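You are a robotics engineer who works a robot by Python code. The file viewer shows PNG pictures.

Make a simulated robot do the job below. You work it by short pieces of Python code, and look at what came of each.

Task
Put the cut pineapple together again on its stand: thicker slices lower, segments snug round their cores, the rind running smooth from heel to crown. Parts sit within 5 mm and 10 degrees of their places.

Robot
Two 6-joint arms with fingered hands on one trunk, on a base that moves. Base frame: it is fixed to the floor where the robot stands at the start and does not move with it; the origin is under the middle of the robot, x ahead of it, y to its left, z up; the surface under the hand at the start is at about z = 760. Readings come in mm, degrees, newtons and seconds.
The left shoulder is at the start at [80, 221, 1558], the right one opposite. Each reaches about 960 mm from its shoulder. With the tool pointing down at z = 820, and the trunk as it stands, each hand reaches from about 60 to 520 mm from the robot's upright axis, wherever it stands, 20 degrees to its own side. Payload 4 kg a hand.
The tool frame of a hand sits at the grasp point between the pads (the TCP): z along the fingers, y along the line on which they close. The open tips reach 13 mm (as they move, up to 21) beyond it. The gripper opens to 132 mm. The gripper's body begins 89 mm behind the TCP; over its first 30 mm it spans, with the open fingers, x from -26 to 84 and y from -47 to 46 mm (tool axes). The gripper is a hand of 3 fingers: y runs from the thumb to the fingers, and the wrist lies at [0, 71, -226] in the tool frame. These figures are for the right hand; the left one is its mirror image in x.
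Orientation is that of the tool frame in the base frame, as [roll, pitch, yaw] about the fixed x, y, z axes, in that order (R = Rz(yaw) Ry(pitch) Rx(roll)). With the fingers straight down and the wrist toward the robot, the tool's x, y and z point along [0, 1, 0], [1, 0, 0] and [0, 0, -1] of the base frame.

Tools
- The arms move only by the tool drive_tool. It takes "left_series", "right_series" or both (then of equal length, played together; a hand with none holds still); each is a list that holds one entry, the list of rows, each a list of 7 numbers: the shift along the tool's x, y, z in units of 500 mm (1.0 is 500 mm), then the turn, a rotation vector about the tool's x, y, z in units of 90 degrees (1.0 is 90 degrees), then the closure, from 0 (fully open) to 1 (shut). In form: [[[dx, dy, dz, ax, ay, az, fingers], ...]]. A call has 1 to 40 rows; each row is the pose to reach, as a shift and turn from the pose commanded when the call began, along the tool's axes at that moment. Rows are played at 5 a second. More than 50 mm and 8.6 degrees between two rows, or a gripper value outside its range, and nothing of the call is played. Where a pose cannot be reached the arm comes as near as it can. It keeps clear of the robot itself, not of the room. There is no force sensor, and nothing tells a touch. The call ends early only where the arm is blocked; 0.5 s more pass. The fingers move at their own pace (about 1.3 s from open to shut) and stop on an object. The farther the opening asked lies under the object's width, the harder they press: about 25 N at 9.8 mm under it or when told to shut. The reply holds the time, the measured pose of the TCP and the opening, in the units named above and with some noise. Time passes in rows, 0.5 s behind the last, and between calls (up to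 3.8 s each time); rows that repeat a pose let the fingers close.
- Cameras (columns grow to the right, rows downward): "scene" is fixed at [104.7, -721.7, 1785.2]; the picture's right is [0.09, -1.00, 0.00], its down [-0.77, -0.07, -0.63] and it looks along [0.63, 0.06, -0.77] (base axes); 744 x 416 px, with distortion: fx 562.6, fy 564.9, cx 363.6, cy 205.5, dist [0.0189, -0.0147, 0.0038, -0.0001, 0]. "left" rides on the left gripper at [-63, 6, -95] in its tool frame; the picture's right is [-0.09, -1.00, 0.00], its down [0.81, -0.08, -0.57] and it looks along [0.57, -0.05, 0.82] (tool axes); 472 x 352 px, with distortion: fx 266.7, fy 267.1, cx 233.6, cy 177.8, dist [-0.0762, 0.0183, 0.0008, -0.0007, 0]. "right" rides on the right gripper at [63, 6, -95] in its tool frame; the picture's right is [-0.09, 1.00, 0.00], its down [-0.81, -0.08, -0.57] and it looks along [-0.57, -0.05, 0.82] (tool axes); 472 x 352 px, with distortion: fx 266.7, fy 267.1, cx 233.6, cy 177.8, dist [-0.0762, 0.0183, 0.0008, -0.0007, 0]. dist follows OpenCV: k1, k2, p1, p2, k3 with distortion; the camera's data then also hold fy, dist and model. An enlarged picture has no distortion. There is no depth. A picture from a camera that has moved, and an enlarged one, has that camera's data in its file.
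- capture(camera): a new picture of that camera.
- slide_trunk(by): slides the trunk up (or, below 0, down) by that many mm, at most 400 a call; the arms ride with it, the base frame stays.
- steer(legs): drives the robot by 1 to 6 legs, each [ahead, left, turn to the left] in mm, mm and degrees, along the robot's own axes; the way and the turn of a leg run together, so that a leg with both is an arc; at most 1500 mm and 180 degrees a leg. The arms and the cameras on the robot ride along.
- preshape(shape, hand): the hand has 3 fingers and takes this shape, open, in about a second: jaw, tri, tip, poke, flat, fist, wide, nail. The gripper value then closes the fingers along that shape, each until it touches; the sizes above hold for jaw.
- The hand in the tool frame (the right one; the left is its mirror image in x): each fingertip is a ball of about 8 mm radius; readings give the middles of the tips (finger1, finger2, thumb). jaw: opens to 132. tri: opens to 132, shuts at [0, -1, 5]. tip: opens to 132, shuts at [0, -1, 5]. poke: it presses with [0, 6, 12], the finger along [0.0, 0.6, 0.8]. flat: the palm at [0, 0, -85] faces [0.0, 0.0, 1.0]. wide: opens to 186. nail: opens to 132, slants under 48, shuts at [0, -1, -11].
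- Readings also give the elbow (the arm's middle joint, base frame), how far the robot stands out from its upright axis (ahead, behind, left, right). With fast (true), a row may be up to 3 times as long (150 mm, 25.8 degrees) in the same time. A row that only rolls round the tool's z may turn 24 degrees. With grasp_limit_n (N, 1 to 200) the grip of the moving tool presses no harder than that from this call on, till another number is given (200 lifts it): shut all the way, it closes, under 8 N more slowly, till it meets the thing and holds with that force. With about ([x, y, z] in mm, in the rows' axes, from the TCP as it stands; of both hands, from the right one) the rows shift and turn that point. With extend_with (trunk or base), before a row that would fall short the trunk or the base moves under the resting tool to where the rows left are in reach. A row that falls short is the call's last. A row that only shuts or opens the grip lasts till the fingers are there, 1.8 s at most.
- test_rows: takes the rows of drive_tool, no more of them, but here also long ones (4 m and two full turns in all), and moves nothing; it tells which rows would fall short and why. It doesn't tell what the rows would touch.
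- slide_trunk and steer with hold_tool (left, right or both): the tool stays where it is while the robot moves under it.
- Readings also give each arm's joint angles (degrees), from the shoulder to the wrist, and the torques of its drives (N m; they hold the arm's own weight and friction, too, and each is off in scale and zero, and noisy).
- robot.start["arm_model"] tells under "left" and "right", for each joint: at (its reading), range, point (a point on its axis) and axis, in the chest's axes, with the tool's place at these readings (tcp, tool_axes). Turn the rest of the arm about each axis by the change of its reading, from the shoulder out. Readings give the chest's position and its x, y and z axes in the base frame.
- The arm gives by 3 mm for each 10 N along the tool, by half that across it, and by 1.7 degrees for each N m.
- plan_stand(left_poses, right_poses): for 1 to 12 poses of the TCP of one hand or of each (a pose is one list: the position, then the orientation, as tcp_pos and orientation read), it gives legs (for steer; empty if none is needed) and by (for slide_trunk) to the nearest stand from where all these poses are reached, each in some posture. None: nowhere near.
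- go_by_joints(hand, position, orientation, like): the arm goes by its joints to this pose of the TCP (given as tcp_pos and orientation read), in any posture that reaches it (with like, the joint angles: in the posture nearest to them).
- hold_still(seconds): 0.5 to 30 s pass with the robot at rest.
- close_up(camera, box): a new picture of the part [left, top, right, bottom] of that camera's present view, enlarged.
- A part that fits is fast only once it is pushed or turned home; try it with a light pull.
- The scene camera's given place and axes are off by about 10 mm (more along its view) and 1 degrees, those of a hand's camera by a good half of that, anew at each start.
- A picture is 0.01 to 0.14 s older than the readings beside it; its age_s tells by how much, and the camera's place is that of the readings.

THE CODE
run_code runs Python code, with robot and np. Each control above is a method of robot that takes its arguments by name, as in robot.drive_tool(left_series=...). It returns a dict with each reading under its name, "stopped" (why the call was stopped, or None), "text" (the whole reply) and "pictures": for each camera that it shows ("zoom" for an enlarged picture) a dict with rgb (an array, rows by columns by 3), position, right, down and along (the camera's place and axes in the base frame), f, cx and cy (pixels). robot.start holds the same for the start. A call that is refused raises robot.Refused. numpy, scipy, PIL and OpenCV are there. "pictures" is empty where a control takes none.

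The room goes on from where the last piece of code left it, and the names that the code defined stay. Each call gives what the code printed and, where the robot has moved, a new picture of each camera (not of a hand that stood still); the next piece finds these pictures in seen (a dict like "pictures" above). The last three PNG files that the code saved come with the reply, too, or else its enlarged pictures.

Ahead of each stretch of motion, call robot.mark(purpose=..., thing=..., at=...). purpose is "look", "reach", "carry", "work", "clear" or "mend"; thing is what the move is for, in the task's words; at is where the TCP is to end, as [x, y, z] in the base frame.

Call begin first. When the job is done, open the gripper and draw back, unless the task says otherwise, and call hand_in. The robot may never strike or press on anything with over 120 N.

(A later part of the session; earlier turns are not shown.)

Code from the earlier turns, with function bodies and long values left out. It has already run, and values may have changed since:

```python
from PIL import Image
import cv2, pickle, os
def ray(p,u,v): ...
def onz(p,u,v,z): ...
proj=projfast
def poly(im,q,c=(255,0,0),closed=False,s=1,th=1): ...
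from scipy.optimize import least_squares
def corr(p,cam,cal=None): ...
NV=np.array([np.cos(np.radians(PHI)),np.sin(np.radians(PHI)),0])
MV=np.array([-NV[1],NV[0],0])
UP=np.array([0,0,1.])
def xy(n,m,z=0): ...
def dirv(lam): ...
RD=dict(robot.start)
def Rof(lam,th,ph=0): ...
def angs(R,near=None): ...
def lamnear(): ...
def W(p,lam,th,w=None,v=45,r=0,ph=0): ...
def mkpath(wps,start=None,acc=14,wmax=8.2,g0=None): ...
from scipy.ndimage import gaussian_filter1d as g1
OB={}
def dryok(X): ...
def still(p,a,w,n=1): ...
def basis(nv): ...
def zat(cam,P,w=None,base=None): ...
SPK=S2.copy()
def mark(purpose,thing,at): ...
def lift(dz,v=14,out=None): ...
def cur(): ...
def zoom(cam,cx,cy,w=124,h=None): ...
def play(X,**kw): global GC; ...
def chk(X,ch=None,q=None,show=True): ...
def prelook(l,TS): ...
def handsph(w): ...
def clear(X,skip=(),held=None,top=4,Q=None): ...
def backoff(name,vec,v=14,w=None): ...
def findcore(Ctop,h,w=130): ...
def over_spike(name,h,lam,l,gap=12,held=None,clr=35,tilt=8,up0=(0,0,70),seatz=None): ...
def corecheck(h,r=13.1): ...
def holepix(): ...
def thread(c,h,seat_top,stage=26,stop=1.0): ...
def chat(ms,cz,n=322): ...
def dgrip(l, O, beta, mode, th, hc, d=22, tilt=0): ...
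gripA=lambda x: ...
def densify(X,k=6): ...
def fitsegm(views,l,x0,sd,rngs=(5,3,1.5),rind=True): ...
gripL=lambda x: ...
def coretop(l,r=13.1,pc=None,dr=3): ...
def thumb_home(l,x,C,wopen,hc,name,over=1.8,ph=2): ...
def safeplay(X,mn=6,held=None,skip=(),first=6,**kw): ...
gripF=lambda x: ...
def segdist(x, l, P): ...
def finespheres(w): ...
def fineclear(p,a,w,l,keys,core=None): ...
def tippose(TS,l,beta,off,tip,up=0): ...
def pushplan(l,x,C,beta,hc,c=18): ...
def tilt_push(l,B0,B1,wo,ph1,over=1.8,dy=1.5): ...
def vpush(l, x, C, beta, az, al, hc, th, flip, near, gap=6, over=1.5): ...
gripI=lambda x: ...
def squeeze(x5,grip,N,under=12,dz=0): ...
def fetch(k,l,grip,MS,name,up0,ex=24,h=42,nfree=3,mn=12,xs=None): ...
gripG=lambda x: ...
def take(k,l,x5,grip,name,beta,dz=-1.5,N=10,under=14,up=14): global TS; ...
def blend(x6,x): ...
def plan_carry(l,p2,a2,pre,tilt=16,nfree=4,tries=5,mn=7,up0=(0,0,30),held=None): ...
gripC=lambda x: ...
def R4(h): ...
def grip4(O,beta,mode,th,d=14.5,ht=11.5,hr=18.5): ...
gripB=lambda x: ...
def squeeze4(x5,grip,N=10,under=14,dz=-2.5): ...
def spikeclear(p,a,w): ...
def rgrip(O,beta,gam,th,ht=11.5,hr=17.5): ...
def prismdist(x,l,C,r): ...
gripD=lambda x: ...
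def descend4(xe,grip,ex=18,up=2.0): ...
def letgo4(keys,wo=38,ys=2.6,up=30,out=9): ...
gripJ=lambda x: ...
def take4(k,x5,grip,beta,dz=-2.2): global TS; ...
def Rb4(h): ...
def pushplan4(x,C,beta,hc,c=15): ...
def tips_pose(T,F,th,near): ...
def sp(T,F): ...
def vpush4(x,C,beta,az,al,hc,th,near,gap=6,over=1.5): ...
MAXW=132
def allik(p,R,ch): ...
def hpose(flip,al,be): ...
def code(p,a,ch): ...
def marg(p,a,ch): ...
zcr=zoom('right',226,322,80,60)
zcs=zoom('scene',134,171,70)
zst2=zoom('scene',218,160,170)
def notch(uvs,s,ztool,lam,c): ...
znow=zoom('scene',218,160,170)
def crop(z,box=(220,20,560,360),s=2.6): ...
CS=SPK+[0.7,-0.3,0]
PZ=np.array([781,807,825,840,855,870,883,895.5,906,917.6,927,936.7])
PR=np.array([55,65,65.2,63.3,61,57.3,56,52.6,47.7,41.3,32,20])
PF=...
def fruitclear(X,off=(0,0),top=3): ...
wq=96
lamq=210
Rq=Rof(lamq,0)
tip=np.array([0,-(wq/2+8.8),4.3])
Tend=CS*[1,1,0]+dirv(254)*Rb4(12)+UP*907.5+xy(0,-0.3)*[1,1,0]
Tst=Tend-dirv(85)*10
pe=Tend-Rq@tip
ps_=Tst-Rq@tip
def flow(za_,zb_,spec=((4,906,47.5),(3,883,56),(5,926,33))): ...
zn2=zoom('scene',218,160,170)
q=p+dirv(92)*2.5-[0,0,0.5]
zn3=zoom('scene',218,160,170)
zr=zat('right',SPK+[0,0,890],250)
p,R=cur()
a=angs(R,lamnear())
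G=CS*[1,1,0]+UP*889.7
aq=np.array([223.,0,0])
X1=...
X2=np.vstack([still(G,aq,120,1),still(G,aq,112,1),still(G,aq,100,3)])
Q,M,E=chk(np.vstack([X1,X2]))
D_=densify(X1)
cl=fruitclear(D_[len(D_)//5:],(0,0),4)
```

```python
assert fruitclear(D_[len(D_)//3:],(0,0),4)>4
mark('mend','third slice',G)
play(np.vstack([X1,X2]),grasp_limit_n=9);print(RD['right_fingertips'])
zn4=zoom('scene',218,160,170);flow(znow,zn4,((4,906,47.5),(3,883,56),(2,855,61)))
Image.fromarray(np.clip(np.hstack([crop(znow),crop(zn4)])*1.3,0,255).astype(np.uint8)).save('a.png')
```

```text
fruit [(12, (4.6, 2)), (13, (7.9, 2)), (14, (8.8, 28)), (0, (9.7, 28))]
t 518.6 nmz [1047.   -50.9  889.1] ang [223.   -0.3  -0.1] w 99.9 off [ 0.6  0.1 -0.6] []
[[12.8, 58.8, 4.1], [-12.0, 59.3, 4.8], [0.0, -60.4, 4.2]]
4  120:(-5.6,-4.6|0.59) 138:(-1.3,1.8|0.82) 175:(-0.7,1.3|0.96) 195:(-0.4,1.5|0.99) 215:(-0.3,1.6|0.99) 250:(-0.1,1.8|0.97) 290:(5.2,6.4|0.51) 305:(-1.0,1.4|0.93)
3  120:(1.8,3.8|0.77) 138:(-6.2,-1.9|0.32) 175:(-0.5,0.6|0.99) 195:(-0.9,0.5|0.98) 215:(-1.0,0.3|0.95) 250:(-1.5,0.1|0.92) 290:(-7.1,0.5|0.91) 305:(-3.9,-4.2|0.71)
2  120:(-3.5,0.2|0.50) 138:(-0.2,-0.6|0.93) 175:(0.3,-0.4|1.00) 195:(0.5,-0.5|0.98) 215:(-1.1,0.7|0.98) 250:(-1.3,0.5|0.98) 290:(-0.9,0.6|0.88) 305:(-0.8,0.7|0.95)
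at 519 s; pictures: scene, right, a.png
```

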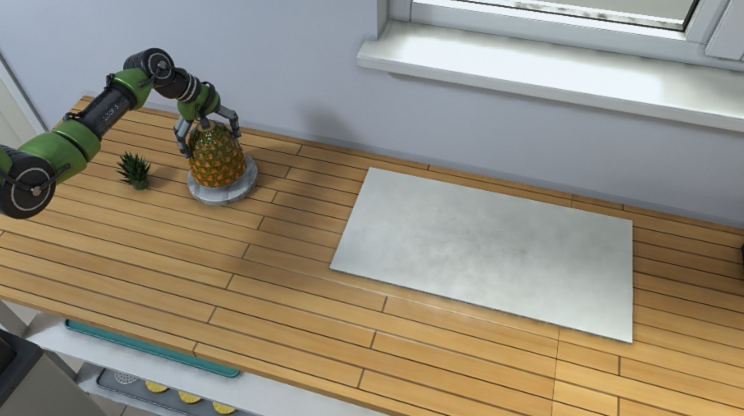

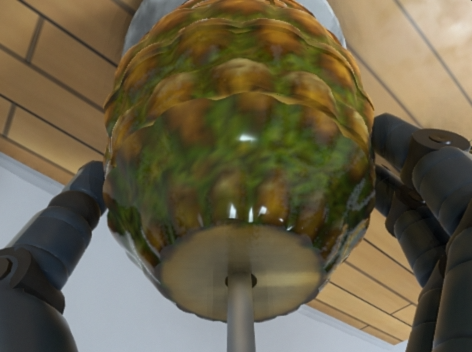

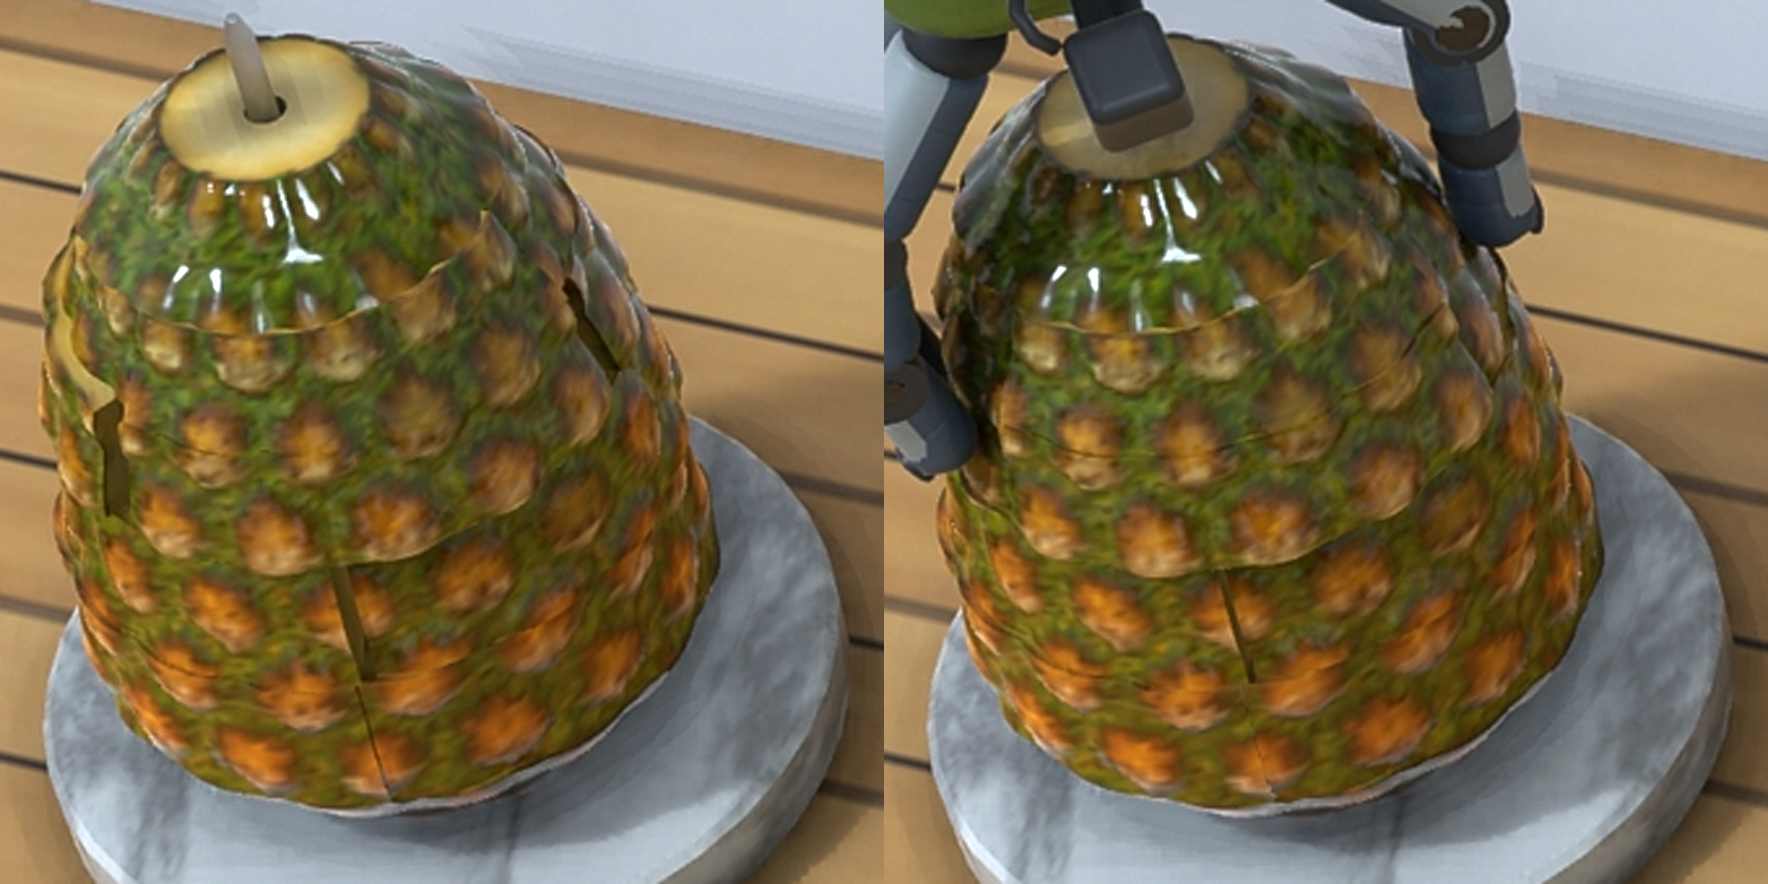

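```python
pcr_=corr(zcr,'right')
pts=np.array([onz(pcr_,u_,v_,760.6) for u_,v_ in [(128,130),(150,118),(175,109),(205,103),(240,101),(275,104),(305,111),(335,123),(358,138),(370,151)]])
def fitc(P):
    s=least_squares(lambda x:np.hypot(*(P[:,:2]-x[:2]).T)-x[2],np.r_[P[:,:2].mean(0),19]);return s.x
print('hand',fitc(pts))
pcs_=corr(zcs,'scene');pts2=np.array([onz(pcs_,u_,v_,760.6) for u_,v_ in [(374,398),(390,412),(410,417),(450,416),(480,407),(505,392),(522,372),(530,350)]]);print('scene',fitc(pts2))
for u_,v_ in [(107,215),(374,215)]:
    o,d=ray(pcr_,u_,v_);t_=np.array([d[1],-d[0]])/np.hypot(*d[:2]);print('tangent dist',(fitc(pts)[:2]-o[:2])@t_)
CR=np.r_[fitc(pts)[:2],760.6]
z_=zat('scene',CR+[0,0,60],100);pc=corr(z_,'scene');im=cv2.resize(z_['rgb'],None,fx=2,fy=2,interpolation=cv2.INTER_CUBIC);im=np.clip(im*1.5,0,255).astype(np.uint8)
poly(im,proj(pc,[CR,CR+[0,0,140]]),(255,0,0),s=2)
for h_ in range(0,141,20):
    t_=np.array([0.55,-0.83,0]);poly(im,proj(pc,[CR+[0,0,h_]-t_*(50 if h_%40==0 else 20),CR+[0,0,h_]+t_*(50 if h_%40==0 else 20)]),(255,255,0),s=2)
poly(im,proj(pc,[CR+dirv(a_)*19 for a_ in range(0,361,10)]),(255,0,255),s=2)
Image.fromarray(im).save('a.png')
```

```text
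hand [983.5 -84.5  19.3]
scene [980.5 -86.6  18.7]
tangent dist -18.373826299768954
tangent dist 18.793078181841622
at 519 s; pictures: a.png
```

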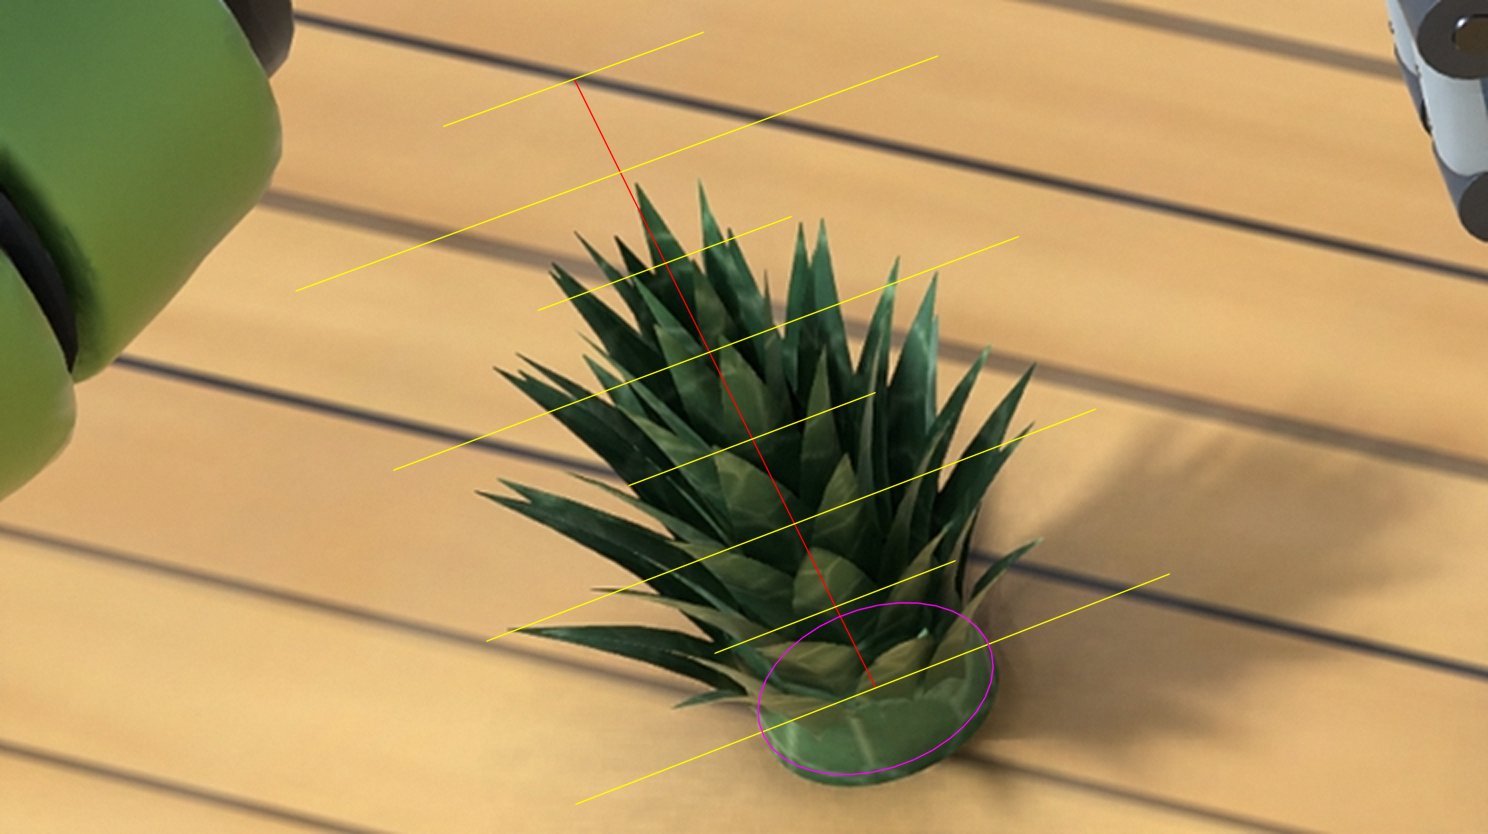

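```python
CR=np.array([981.3,-86.2,760.6]);OB['cap']=(SPK[0],SPK[1],36,937)
CZ=np.array([0,18,24,70,82,100,117]);CRR=np.array([20,20,52,50,42,28,14]);CPF=np.array([(np.interp(z_,CZ,CRR),z_) for z_ in np.arange(0,117.1,0.25)]+[(r_,117) for r_ in range(14)])
def crownclear(X,base=None,top=4):
    base=CR if base is None else base;best={}
    for i,s in enumerate(X):
        S=handsph((1-s[6])*MAXW);C=s[:3]+S[:,:3]@Rof(*s[3:6]).T-base;rr=np.hypot(*C[:,:2].T)
        d=np.hypot(rr[:,None]-CPF[:,0],C[:,2:3]-CPF[:,1]).min(1);ins=(C[:,2]<117)&(rr<np.interp(C[:,2],CZ,CRR));d=np.where(ins,-d,d)-S[:,3]
        for j in range(len(d)):
            if j not in best or d[j]<best[j][0]: best[j]=(round(float(d[j]),1),i)
    b=sorted(best.items(),key=lambda kv:kv[1][0]);print('   crown',b[:top]);return b[0][1][0]
p,R=cur();a=np.array(angs(R,lamnear()));GCR=CR+[0,0,42];LC=215
X0=np.vstack([still(p,a,116,1),still(p,a,132,1)])
X1=mkpath([W(p+[0,0,112],*a[:2],ph=a[2],v=26,r=50),W(CR+[0,0,215],LC,0,v=40,r=62),W(CR+[0,0,75],LC,0,v=26,r=5),W(GCR,LC,0,v=12)],start=np.r_[p,a],g0=0,acc=10)
X=np.vstack([X0,X1]);Q,M,E=chk(X);D_=densify(X1)
c1=fruitclear(D_);c2=crownclear(D_);clear(X1,Q=Q[2:],skip=('stack','stack2','stack3','cap','crown'));print(E.max(),dryok(X))
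```

```text
plan rows 20 margins [ 17.  71.  45. 123.  24.  34.] err 0.0 elbow 63 lowz 803
   fruit [(12, (-6.0, 0)), (0, (-5.3, 0)), (6, (-5.1, 0))]
   crown [(15, (4.3, 108)), (3, (5.3, 108)), (9, (5.3, 108)), (16, (6.3, 108))]
   clear spike:19@0/20 table:26@17/0 stand:40@17/12 wall:129@2/12
0.01805623188353939 True
at 519 s; pictures: scene
```

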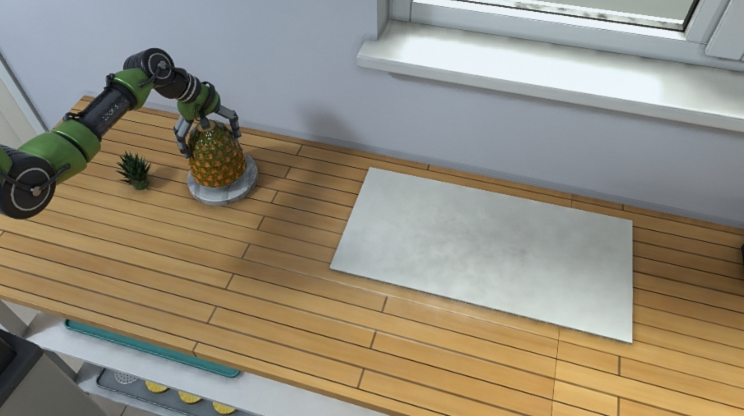

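```python
assert fruitclear(D_[7:])>5 and c2>3
mark('reach','crown',GCR)
play(X);print(RD['right_fingertips'])
zn5=zoom('scene',218,160,170);flow(zst2,zn5,((4,906,47.5),(3,883,56),(2,855,61)))
Image.fromarray(np.clip(np.hstack([crop(zst2),crop(zn5)])*1.3,0,255).astype(np.uint8)).save('a.png')
zc1=zat('scene',CR+[0,0,45],100);Image.fromarray(np.clip(cv2.resize(zc1['rgb'],None,fx=2,fy=2,interpolation=cv2.INTER_CUBIC)*1.4,0,255).astype(np.uint8)).save('b.png')
hr1=zoom('right',236,200,400);Image.fromarray(np.clip(cv2.resize(hr1['rgb'],None,fx=2.5,fy=2.5,interpolation=cv2.INTER_CUBIC)*1.4,0,255).astype(np.uint8)).save('c.png')
```

```text
fruit [(12, (12.3, 0)), (0, (12.8, 0)), (6, (12.9, 0))]
t 524.2 nmz [974.5 138.7 802.4] ang [215.3   0.1  -0.1] w 130.3 off [-0.7  0.8 -0.2] []
[[11.5, 74.4, 4.9], [-11.1, 73.7, 4.7], [0.2, -75.4, 3.7]]
4  120:(-0.7,-2.3|0.92) 138:(-0.6,-3.3|0.93) 175:(-2.4,-3.2|0.90) 195:(-2.0,-3.4|0.89) 215:(-1.7,-3.2|0.82) 250:(-1.5,-2.7|0.96) 290:(-1.0,0.9|0.96) 305:(-1.0,0.9|0.97)
3  120:(3.2,-0.6|0.80) 138:(1.5,-2.6|0.84) 175:(-2.0,-1.9|0.96) 195:(-2.2,-2.1|0.96) 215:(-2.3,-2.2|0.87) 250:(-2.3,-1.9|0.86) 290:(-4.5,-0.7|0.97) 305:(-4.5,-1.5|0.92)
2  120:(0.0,0.6|0.83) 138:(-0.5,-0.3|0.88) 175:(0.1,-0.5|0.99) 195:(0.5,-0.5|0.98) 215:(-1.4,0.3|0.94) 250:(-1.2,0.2|0.99) 290:(-0.9,0.5|0.89) 305:(-1.1,0.4|0.98)
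at 524 s; pictures: scene, right, a.png, b.png, c.png
```

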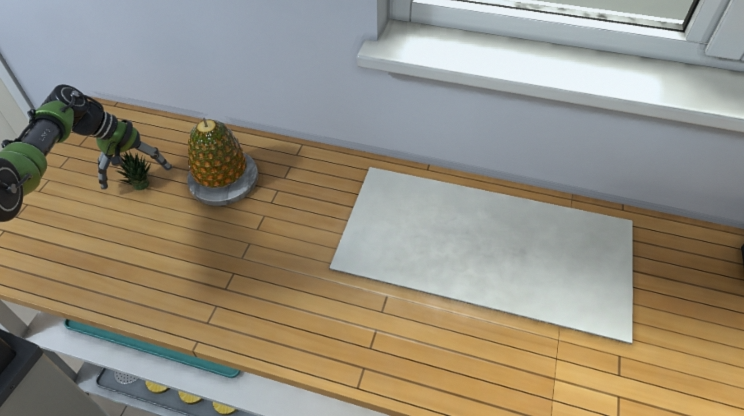

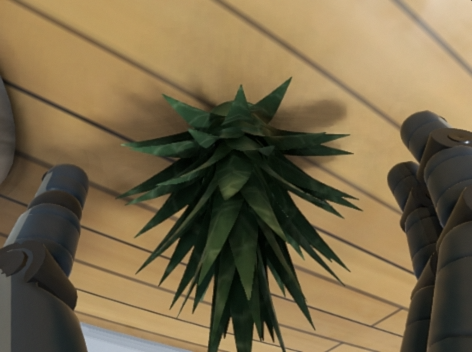

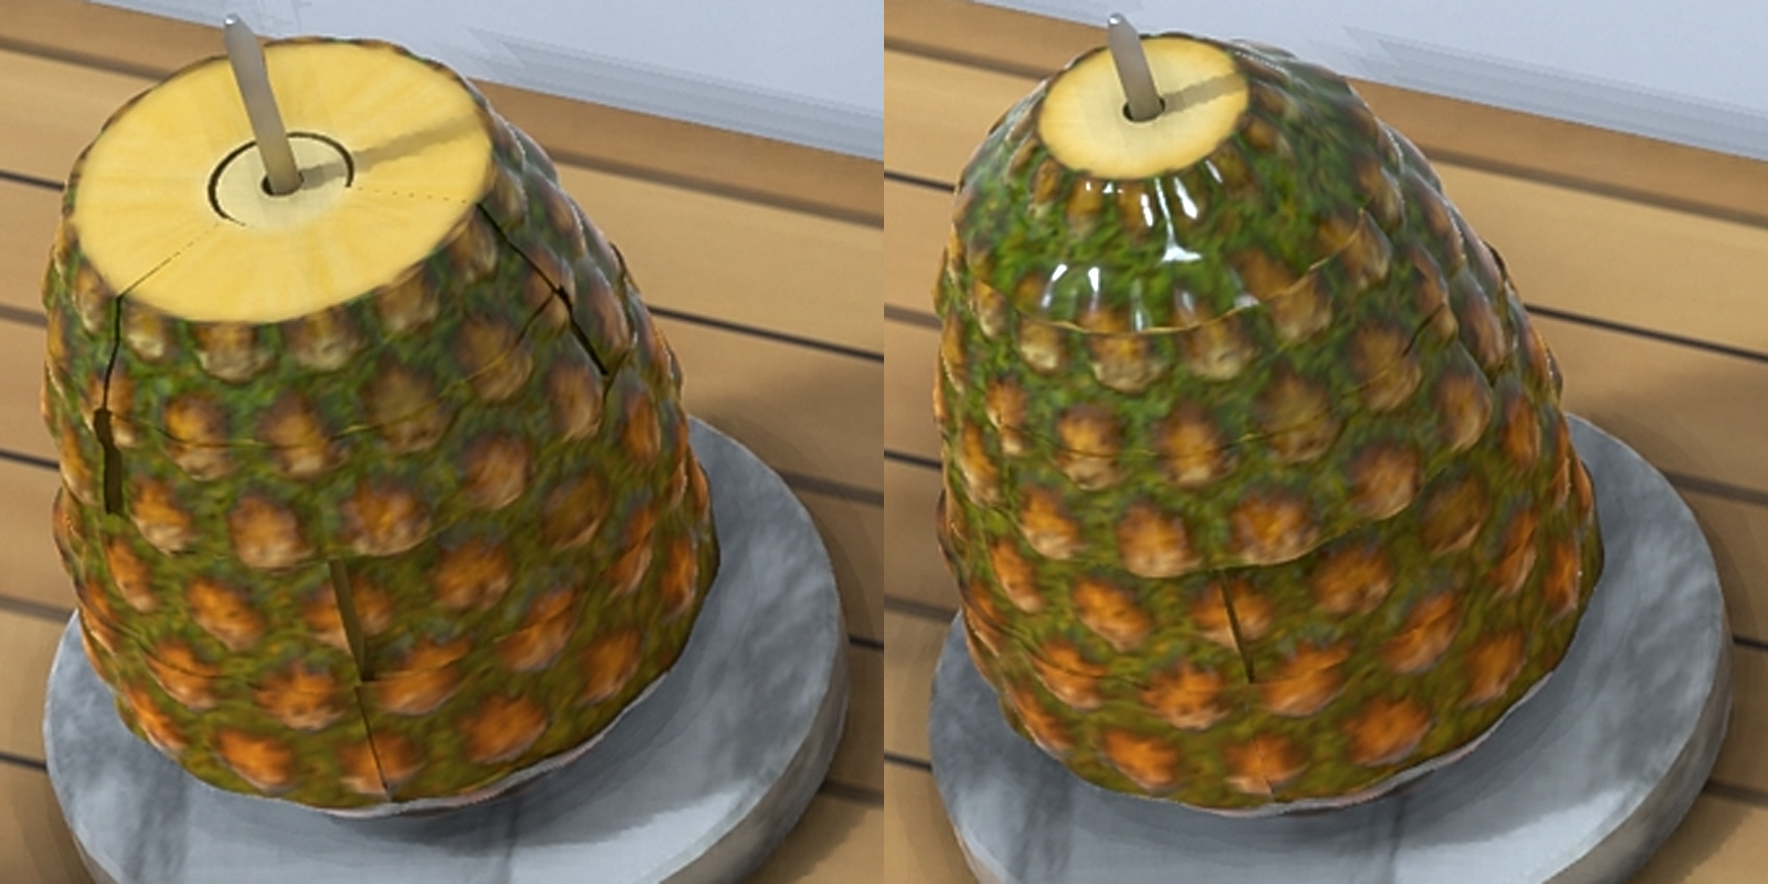

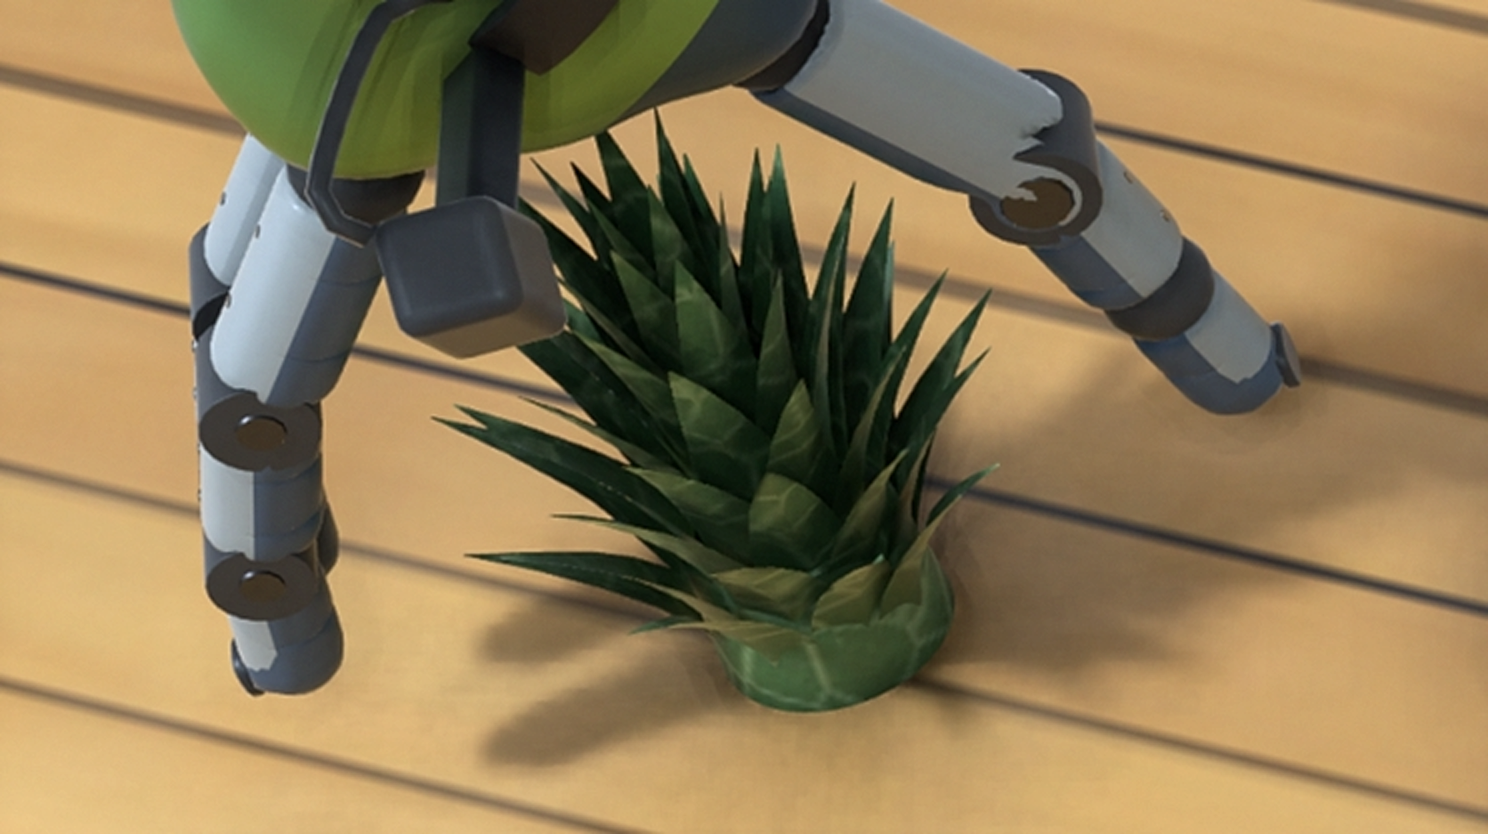

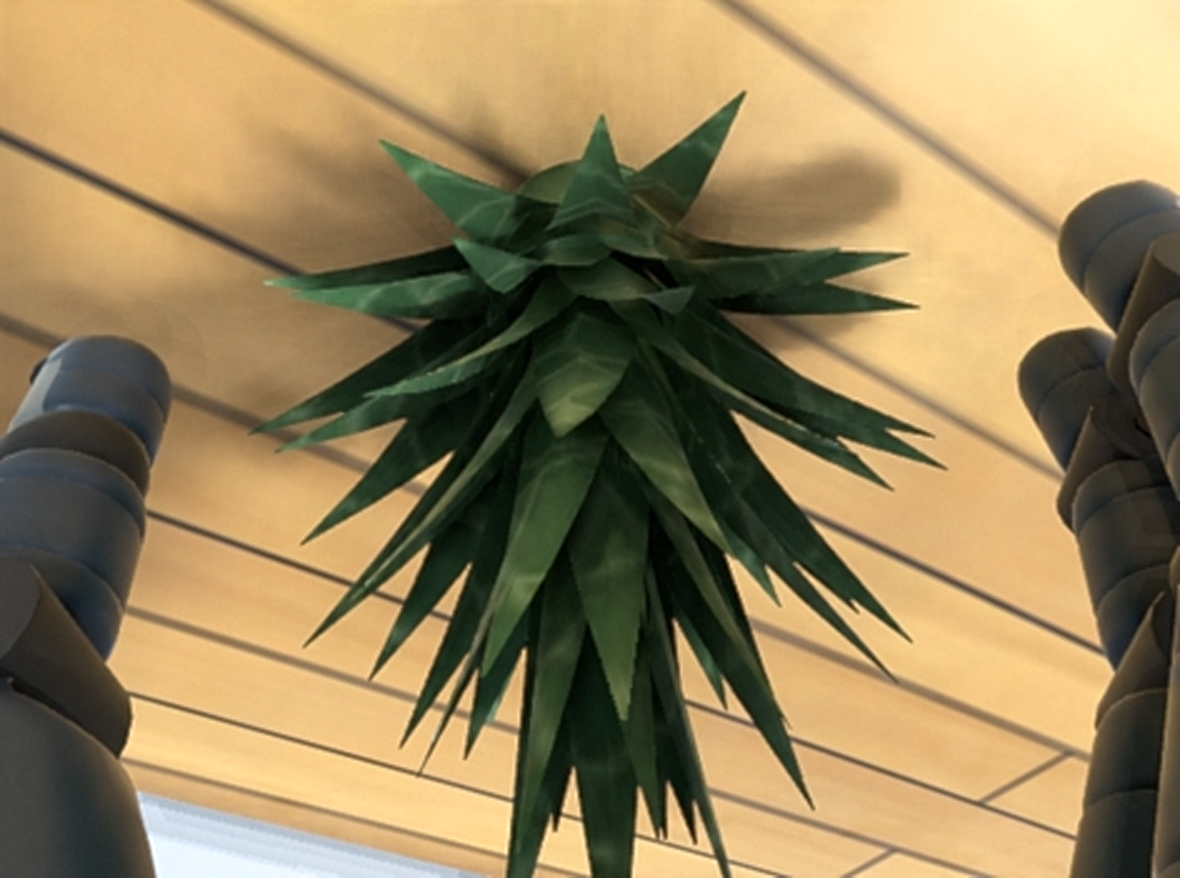

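```python
zb=zat('right',CR+dirv(215)*12,80);Image.fromarray(np.clip(cv2.resize(zb['rgb'],None,fx=2,fy=2,interpolation=cv2.INTER_CUBIC)*1.6,0,255).astype(np.uint8)).save('a.png')
def edgefit(pc,C0,R0,azs,z,rng=2.5,fixR=None,ch=None):
    pts=[]
    for a_ in azs:
        rs=np.arange(R0-rng-1,R0+rng+1,0.05);P=np.r_[C0[:2],z]+rs[:,None]*dirv(a_);q=proj(pc,P).astype(np.float32)
        v=cv2.remap(cv2.GaussianBlur(pc['rgb'],(0,0),0.8).astype(np.float32),q[None,:,0],q[None,:,1],cv2.INTER_CUBIC)[0];s=v[:,0]-v[:,1]*0.8 if ch is None else v@ch
        g=g1(s,4,order=1);i=20+np.argmax(g[20:-20]);pts.append(P[i])
    pts=np.array(pts)
    f=(lambda x:np.hypot(*(pts[:,:2]-x[:2]).T)-x[2]) if fixR is None else (lambda x:np.r_[np.hypot(*(pts[:,:2]-x[:2]).T)-fixR,x[2]-fixR])
    s=least_squares(f,np.r_[C0[:2],R0],loss='soft_l1',f_scale=0.2);return s.x,np.round(np.median(np.abs(s.fun)),2),pts
zs=corr(zat('scene',CR+[0,0,10],62),'scene')
for fr in (None,18.7):
    x,e,pts=edgefit(zs,CR,18.7,np.arange(150,300,4),760.6,fixR=fr);print('scene',x,e)
im=zs['rgb'].copy()
for q in proj(zs,pts): cv2.circle(im,(int(q[0]),int(q[1])),1,(255,0,0),-1)
Image.fromarray(np.clip(im*1.4,0,255).astype(np.uint8)).save('b.png')
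pc=corr(hr1,'right');P=np.array([onz(pc,(u_+.5)/2.5-.5,(v_+.5)/2.5-.5,760.6) for u_,v_ in [(520,187),(545,170),(575,162),(625,166),(637,172)]])
print('hand',least_squares(lambda x:np.hypot(*(P[:,:2]-x).T)-18.7,CR[:2]).x)
p,R=cur();print('in tool',R.T@(np.r_[x[:2],760.6]-p))
```

```text
scene [980.9 -86.3  18.9] 0.03
scene [980.6 -86.5  18.7] 0.05
hand [983.  -84.7]
in tool [ 0.5 -1.1 41.8]
at 524 s; pictures: a.png, b.png
```

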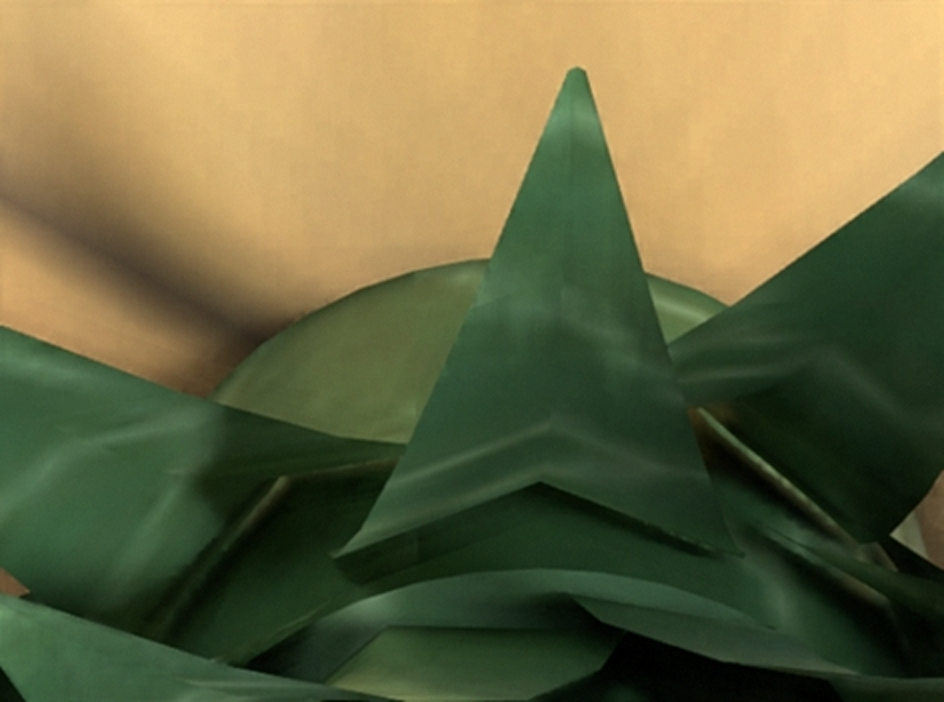

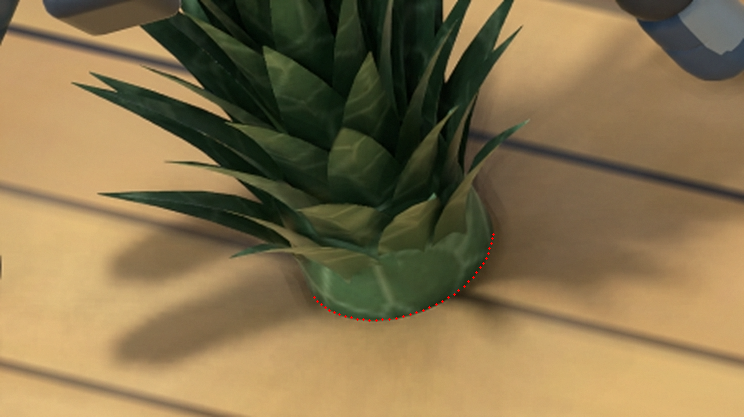

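```python
p,R=cur();FT=np.array(RD['right_fingertips']);ims=[]
for j in (0,2):
    c_=p+R@FT[j];z_=corr(zat('scene',c_,62),'scene');im=cv2.resize(z_['rgb'][108:308,272:472],None,fx=4,fy=4,interpolation=cv2.INTER_CUBIC);im=np.clip(im*1.4,0,255).astype(np.uint8)
    v=c_-z_['position'];v/=np.linalg.norm(v);a_,b_,_=basis(v);t=np.radians(np.arange(0,361,10))
    q=proj(z_,c_+8.2*(np.outer(np.cos(t),a_)+np.outer(np.sin(t),b_)))-[272,108];poly(im,q,(255,0,0),s=4);ims.append(im)
Image.fromarray(np.hstack(ims)).save('a.png')
zbc=corr(zb,'right');P=np.array([onz(zbc,(u_+.5)/2-.5,(v_+.5)/2-.5,760.6) for u_,v_ in [(215,397),(255,349),(300,318),(360,288),(415,270),(485,259),(650,273),(690,287),(725,305),(918,520)]])
print(fitc(P),fitc(P[:-1]))
```

```text
[982.9 -84.5  18.8] [982.2 -84.8  18.2]
at 524 s; pictures: a.png
```

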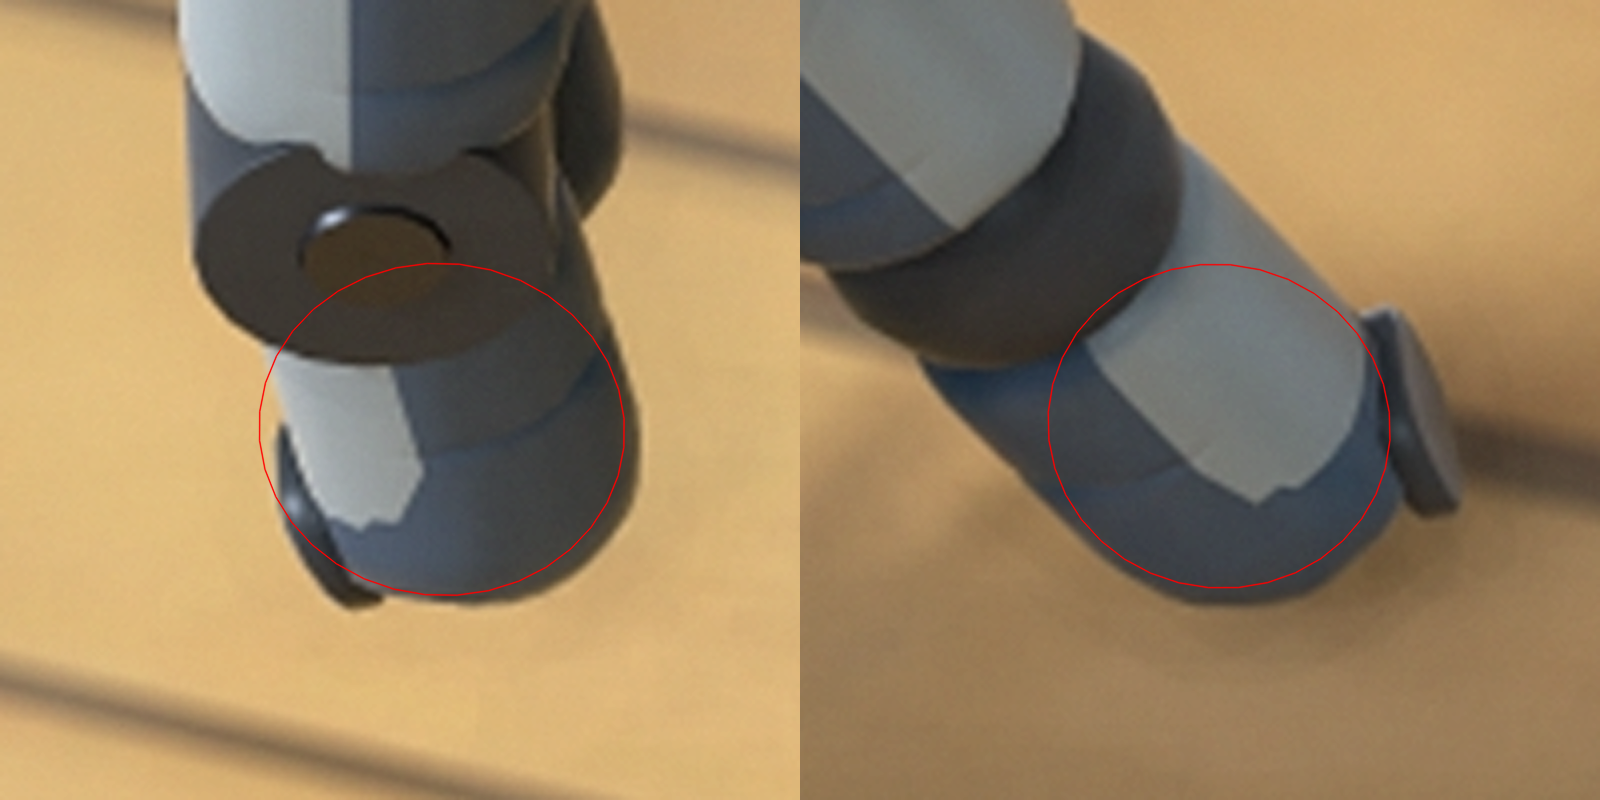

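```python
p,R=cur();CR=np.array([982.0,-84.9,760.6]);G=np.r_[CR[:2],p[2]-1]-R[:,1]*[1.1,1.1,0];a=np.array([215.,0,0]);mark('reach','crown',G)
hr0=corr(zoom('right',236,200,400),'right');pG0,RG0=cur()
X=np.vstack([still(G,a,w_,1) for w_ in (112,94,78,64,52,42,33,25,18,12,12)])
play(X,grasp_limit_n=8);print(RD['right_fingertips'])
zc2=zat('scene',CR+[-0.7,-1.3,45],100);Image.fromarray(np.clip(cv2.resize(zc2['rgb'],None,fx=2,fy=2,interpolation=cv2.INTER_CUBIC)*1.4,0,255).astype(np.uint8)).save('b.png')
hr2=zoom('right',236,200,400);Image.fromarray(np.clip(cv2.resize(hr2['rgb'],None,fx=2.5,fy=2.5,interpolation=cv2.INTER_CUBIC)*1.4,0,255).astype(np.uint8)).save('c.png')
```

```text
t 528.5 nmz [976.3 138.  801.4] ang [214.9  -0.1   0.3] w 40.4 off [-0.2 -0.6  0. ] []
[[11.7, 29.8, 5.4], [-12.2, 27.1, 3.5], [0.1, -25.3, 3.2]]
at 529 s; pictures: scene, right, b.png, c.png
```

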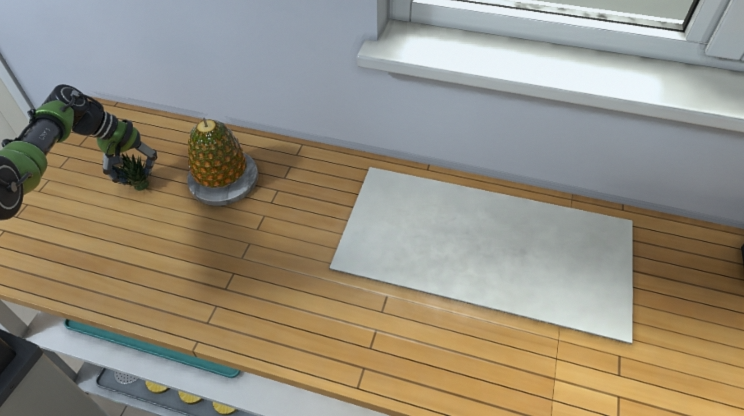

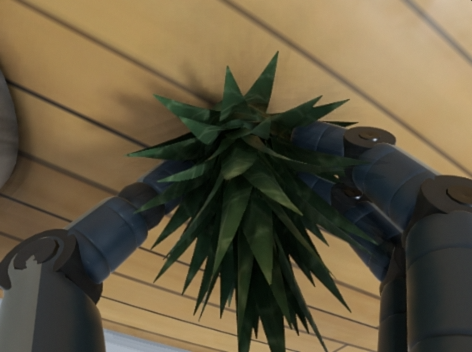

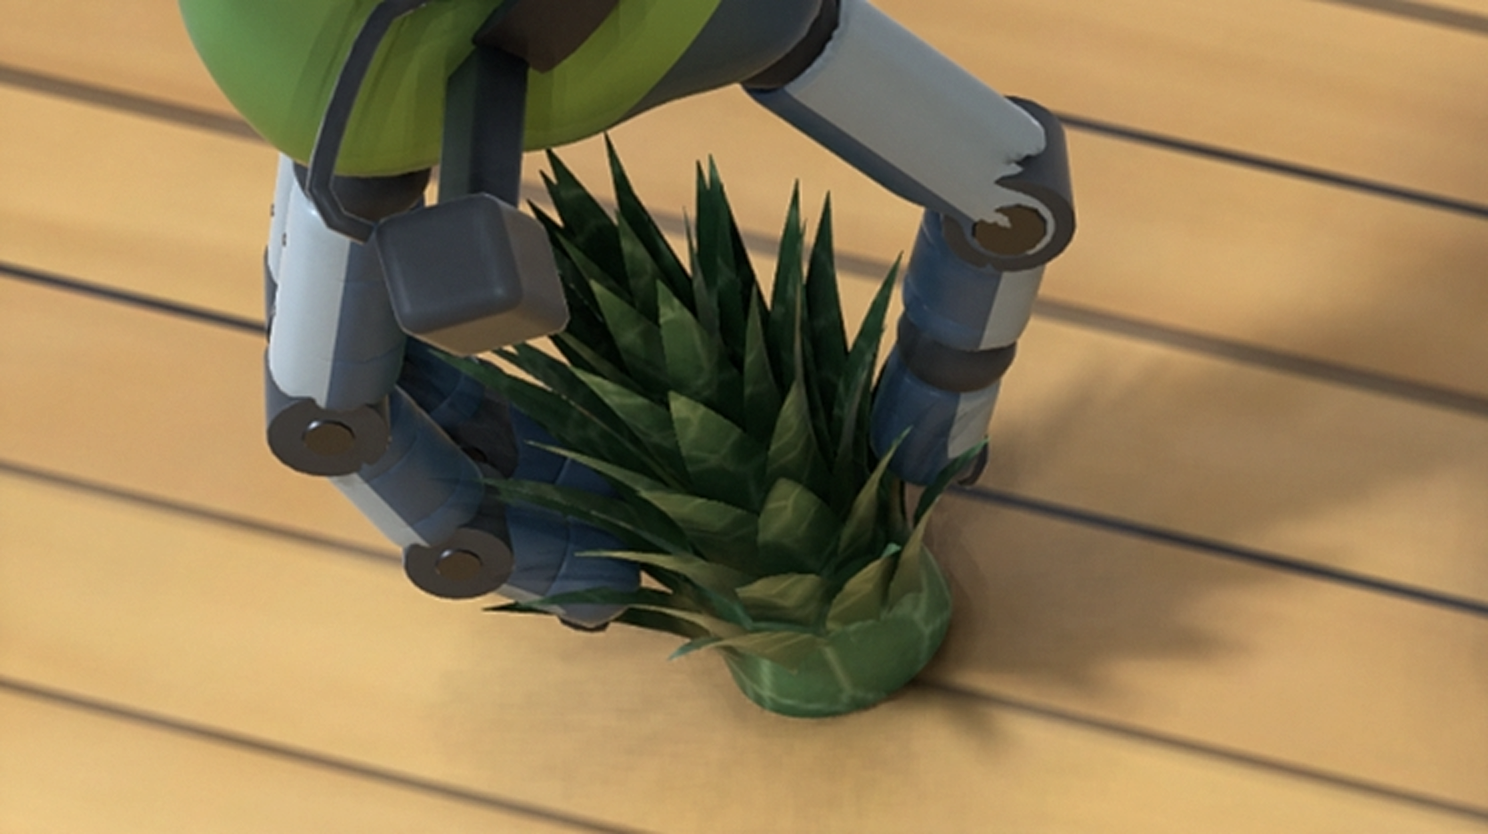

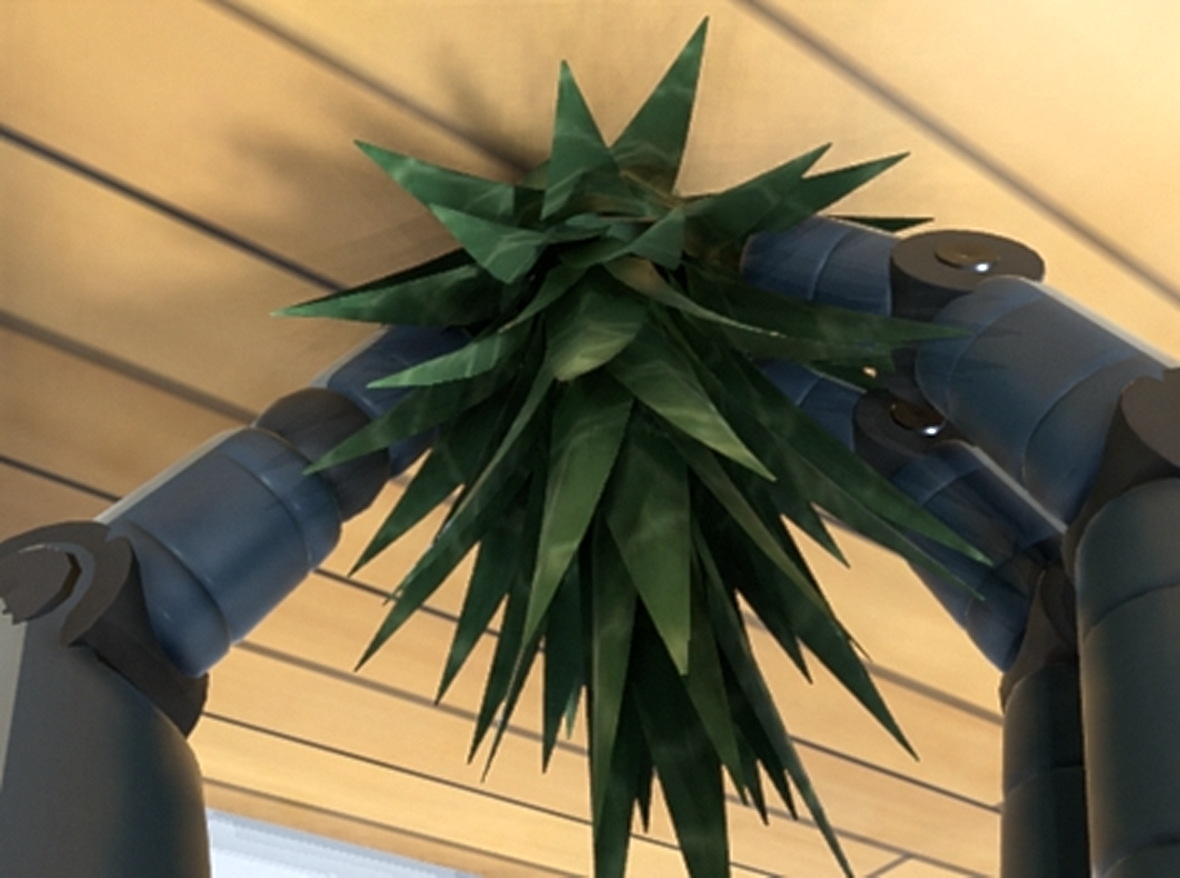

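```python
hr2c=corr(hr2,'right');pG2,RG2=cur()
mark('carry','crown',SPK+[0,0,937+41]);play(lift(22,v=8));print(RD['right_fingertips'])
hr3=zoom('right',236,200,400);zc3=zat('scene',CR+[-0.7,-1.3,67],100)
Image.fromarray(np.clip(cv2.resize(zc3['rgb'],None,fx=2,fy=2,interpolation=cv2.INTER_CUBIC)*1.4,0,255).astype(np.uint8)).save('b.png')
Image.fromarray(np.clip(cv2.resize(hr3['rgb'],None,fx=2.5,fy=2.5,interpolation=cv2.INTER_CUBIC)*1.4,0,255).astype(np.uint8)).save('c.png')
HB={1:(381,141),2:(602,115),3:(745,91),4:(455,239),5:(265,283),6:(290,293),7:(250,433),8:(277,451),9:(365,396),10:(302,544),11:(305,645),12:(370,679),13:(400,747),14:(420,775),15:(465,757),16:(483,675),17:(557,436),18:(624,720),19:(555,830),20:(663,838),21:(696,842),22:(813,807),23:(780,604),24:(724,707),25:(897,681),26:(912,641),27:(892,489),28:(946,468),29:(933,436),30:(919,307),31:(908,254),32:(838,249),33:(693,287)}
SB={1:(657,110),2:(778,146),3:(757,148),4:(854,183),5:(892,199),6:(946,270),7:(990,290),8:(989,348),9:(998,464),10:(906,448),11:(880,556),12:(632,632),13:(466,555),14:(553,516),15:(432,419),16:(456,405),17:(523,397),18:(531,159),19:(572,162),20:(625,467),21:(669,372),22:(680,260),23:(615,253),24:(800,381),25:(779,274),26:(722,193),27:(686,154),28:(655,583)}
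ps1=dict(corr(zc1,'scene'));ps1['position']=ps1['position']+np.array([1.2,1.4,0]);ph1=corr(hr1,'right')
def uvs(uv,s): return (uv[0]+.5)/s-.5,(uv[1]+.5)/s-.5
for i,h_ in HB.items():
    o1,d1=ray(ph1,*uvs(h_,2.5));d1=d1/np.linalg.norm(d1);s=''
    for j,s_ in SB.items():
        o2,d2=ray(ps1,*uvs(s_,2));d2=d2/np.linalg.norm(d2);t=np.linalg.lstsq(np.c_[d1,-d2],o2-o1,rcond=None)[0];P1_=o1+t[0]*d1;P2_=o2+t[1]*d2;e=np.linalg.norm(P1_-P2_);q=(P1_+P2_)/2-CR
        if e<1.2 and np.hypot(*q[:2])<58 and 20<q[2]<122: s+='  s%d e%.1f r%.0f h%.0f az%.0f'%(j,e,np.hypot(*q[:2]),q[2],np.degrees(np.arctan2(q@MV,q@NV))%360)
    print(i,s)
```

```text
t 529.7 nmz [976.6 137.5 823.4] ang [214.8  -0.1   0.4] w 40.6 off [ 0.1 -0.5 -0. ] []
[[11.7, 29.8, 5.4], [-12.2, 27.1, 3.5], [0.1, -25.3, 3.2]]
1   s11 e0.2 r44 h50 az243
2 
3   s12 e0.7 r44 h48 az189
4 
5   s9 e0.8 r45 h48 az276  s21 e0.4 r52 h111 az223
6   s9 e0.5 r43 h45 az280  s21 e0.3 r51 h110 az223
7   s8 e0.9 r43 h59 az296
8 
9 
10   s6 e1.1 r39 h65 az316
11   s5 e0.1 r36 h79 az322
12   s4 e0.9 r34 h78 az336  s22 e1.1 r29 h109 az235
13 
14   s3 e0.4 r22 h93 az338  s26 e1.0 r15 h101 az290
15   s3 e0.6 r26 h87 az356
16   s22 e1.0 r18 h101 az239
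17   s21 e0.9 r26 h88 az218
18 
19 
20 
21   s19 e0.4 r13 h101 az70
22 
23 
24   s19 e0.9 r57 h63 az53
25 
26 
27   s16 e0.9 r45 h52 az104
28   s15 e1.0 r42 h64 az122  s16 e1.1 r36 h77 az143
29 
30   s13 e0.8 r46 h43 az135  s17 e0.4 r49 h108 az198
31 
32 
33   s20 e0.0 r32 h73 az195
at 530 s; pictures: scene, right, b.png, c.png
```

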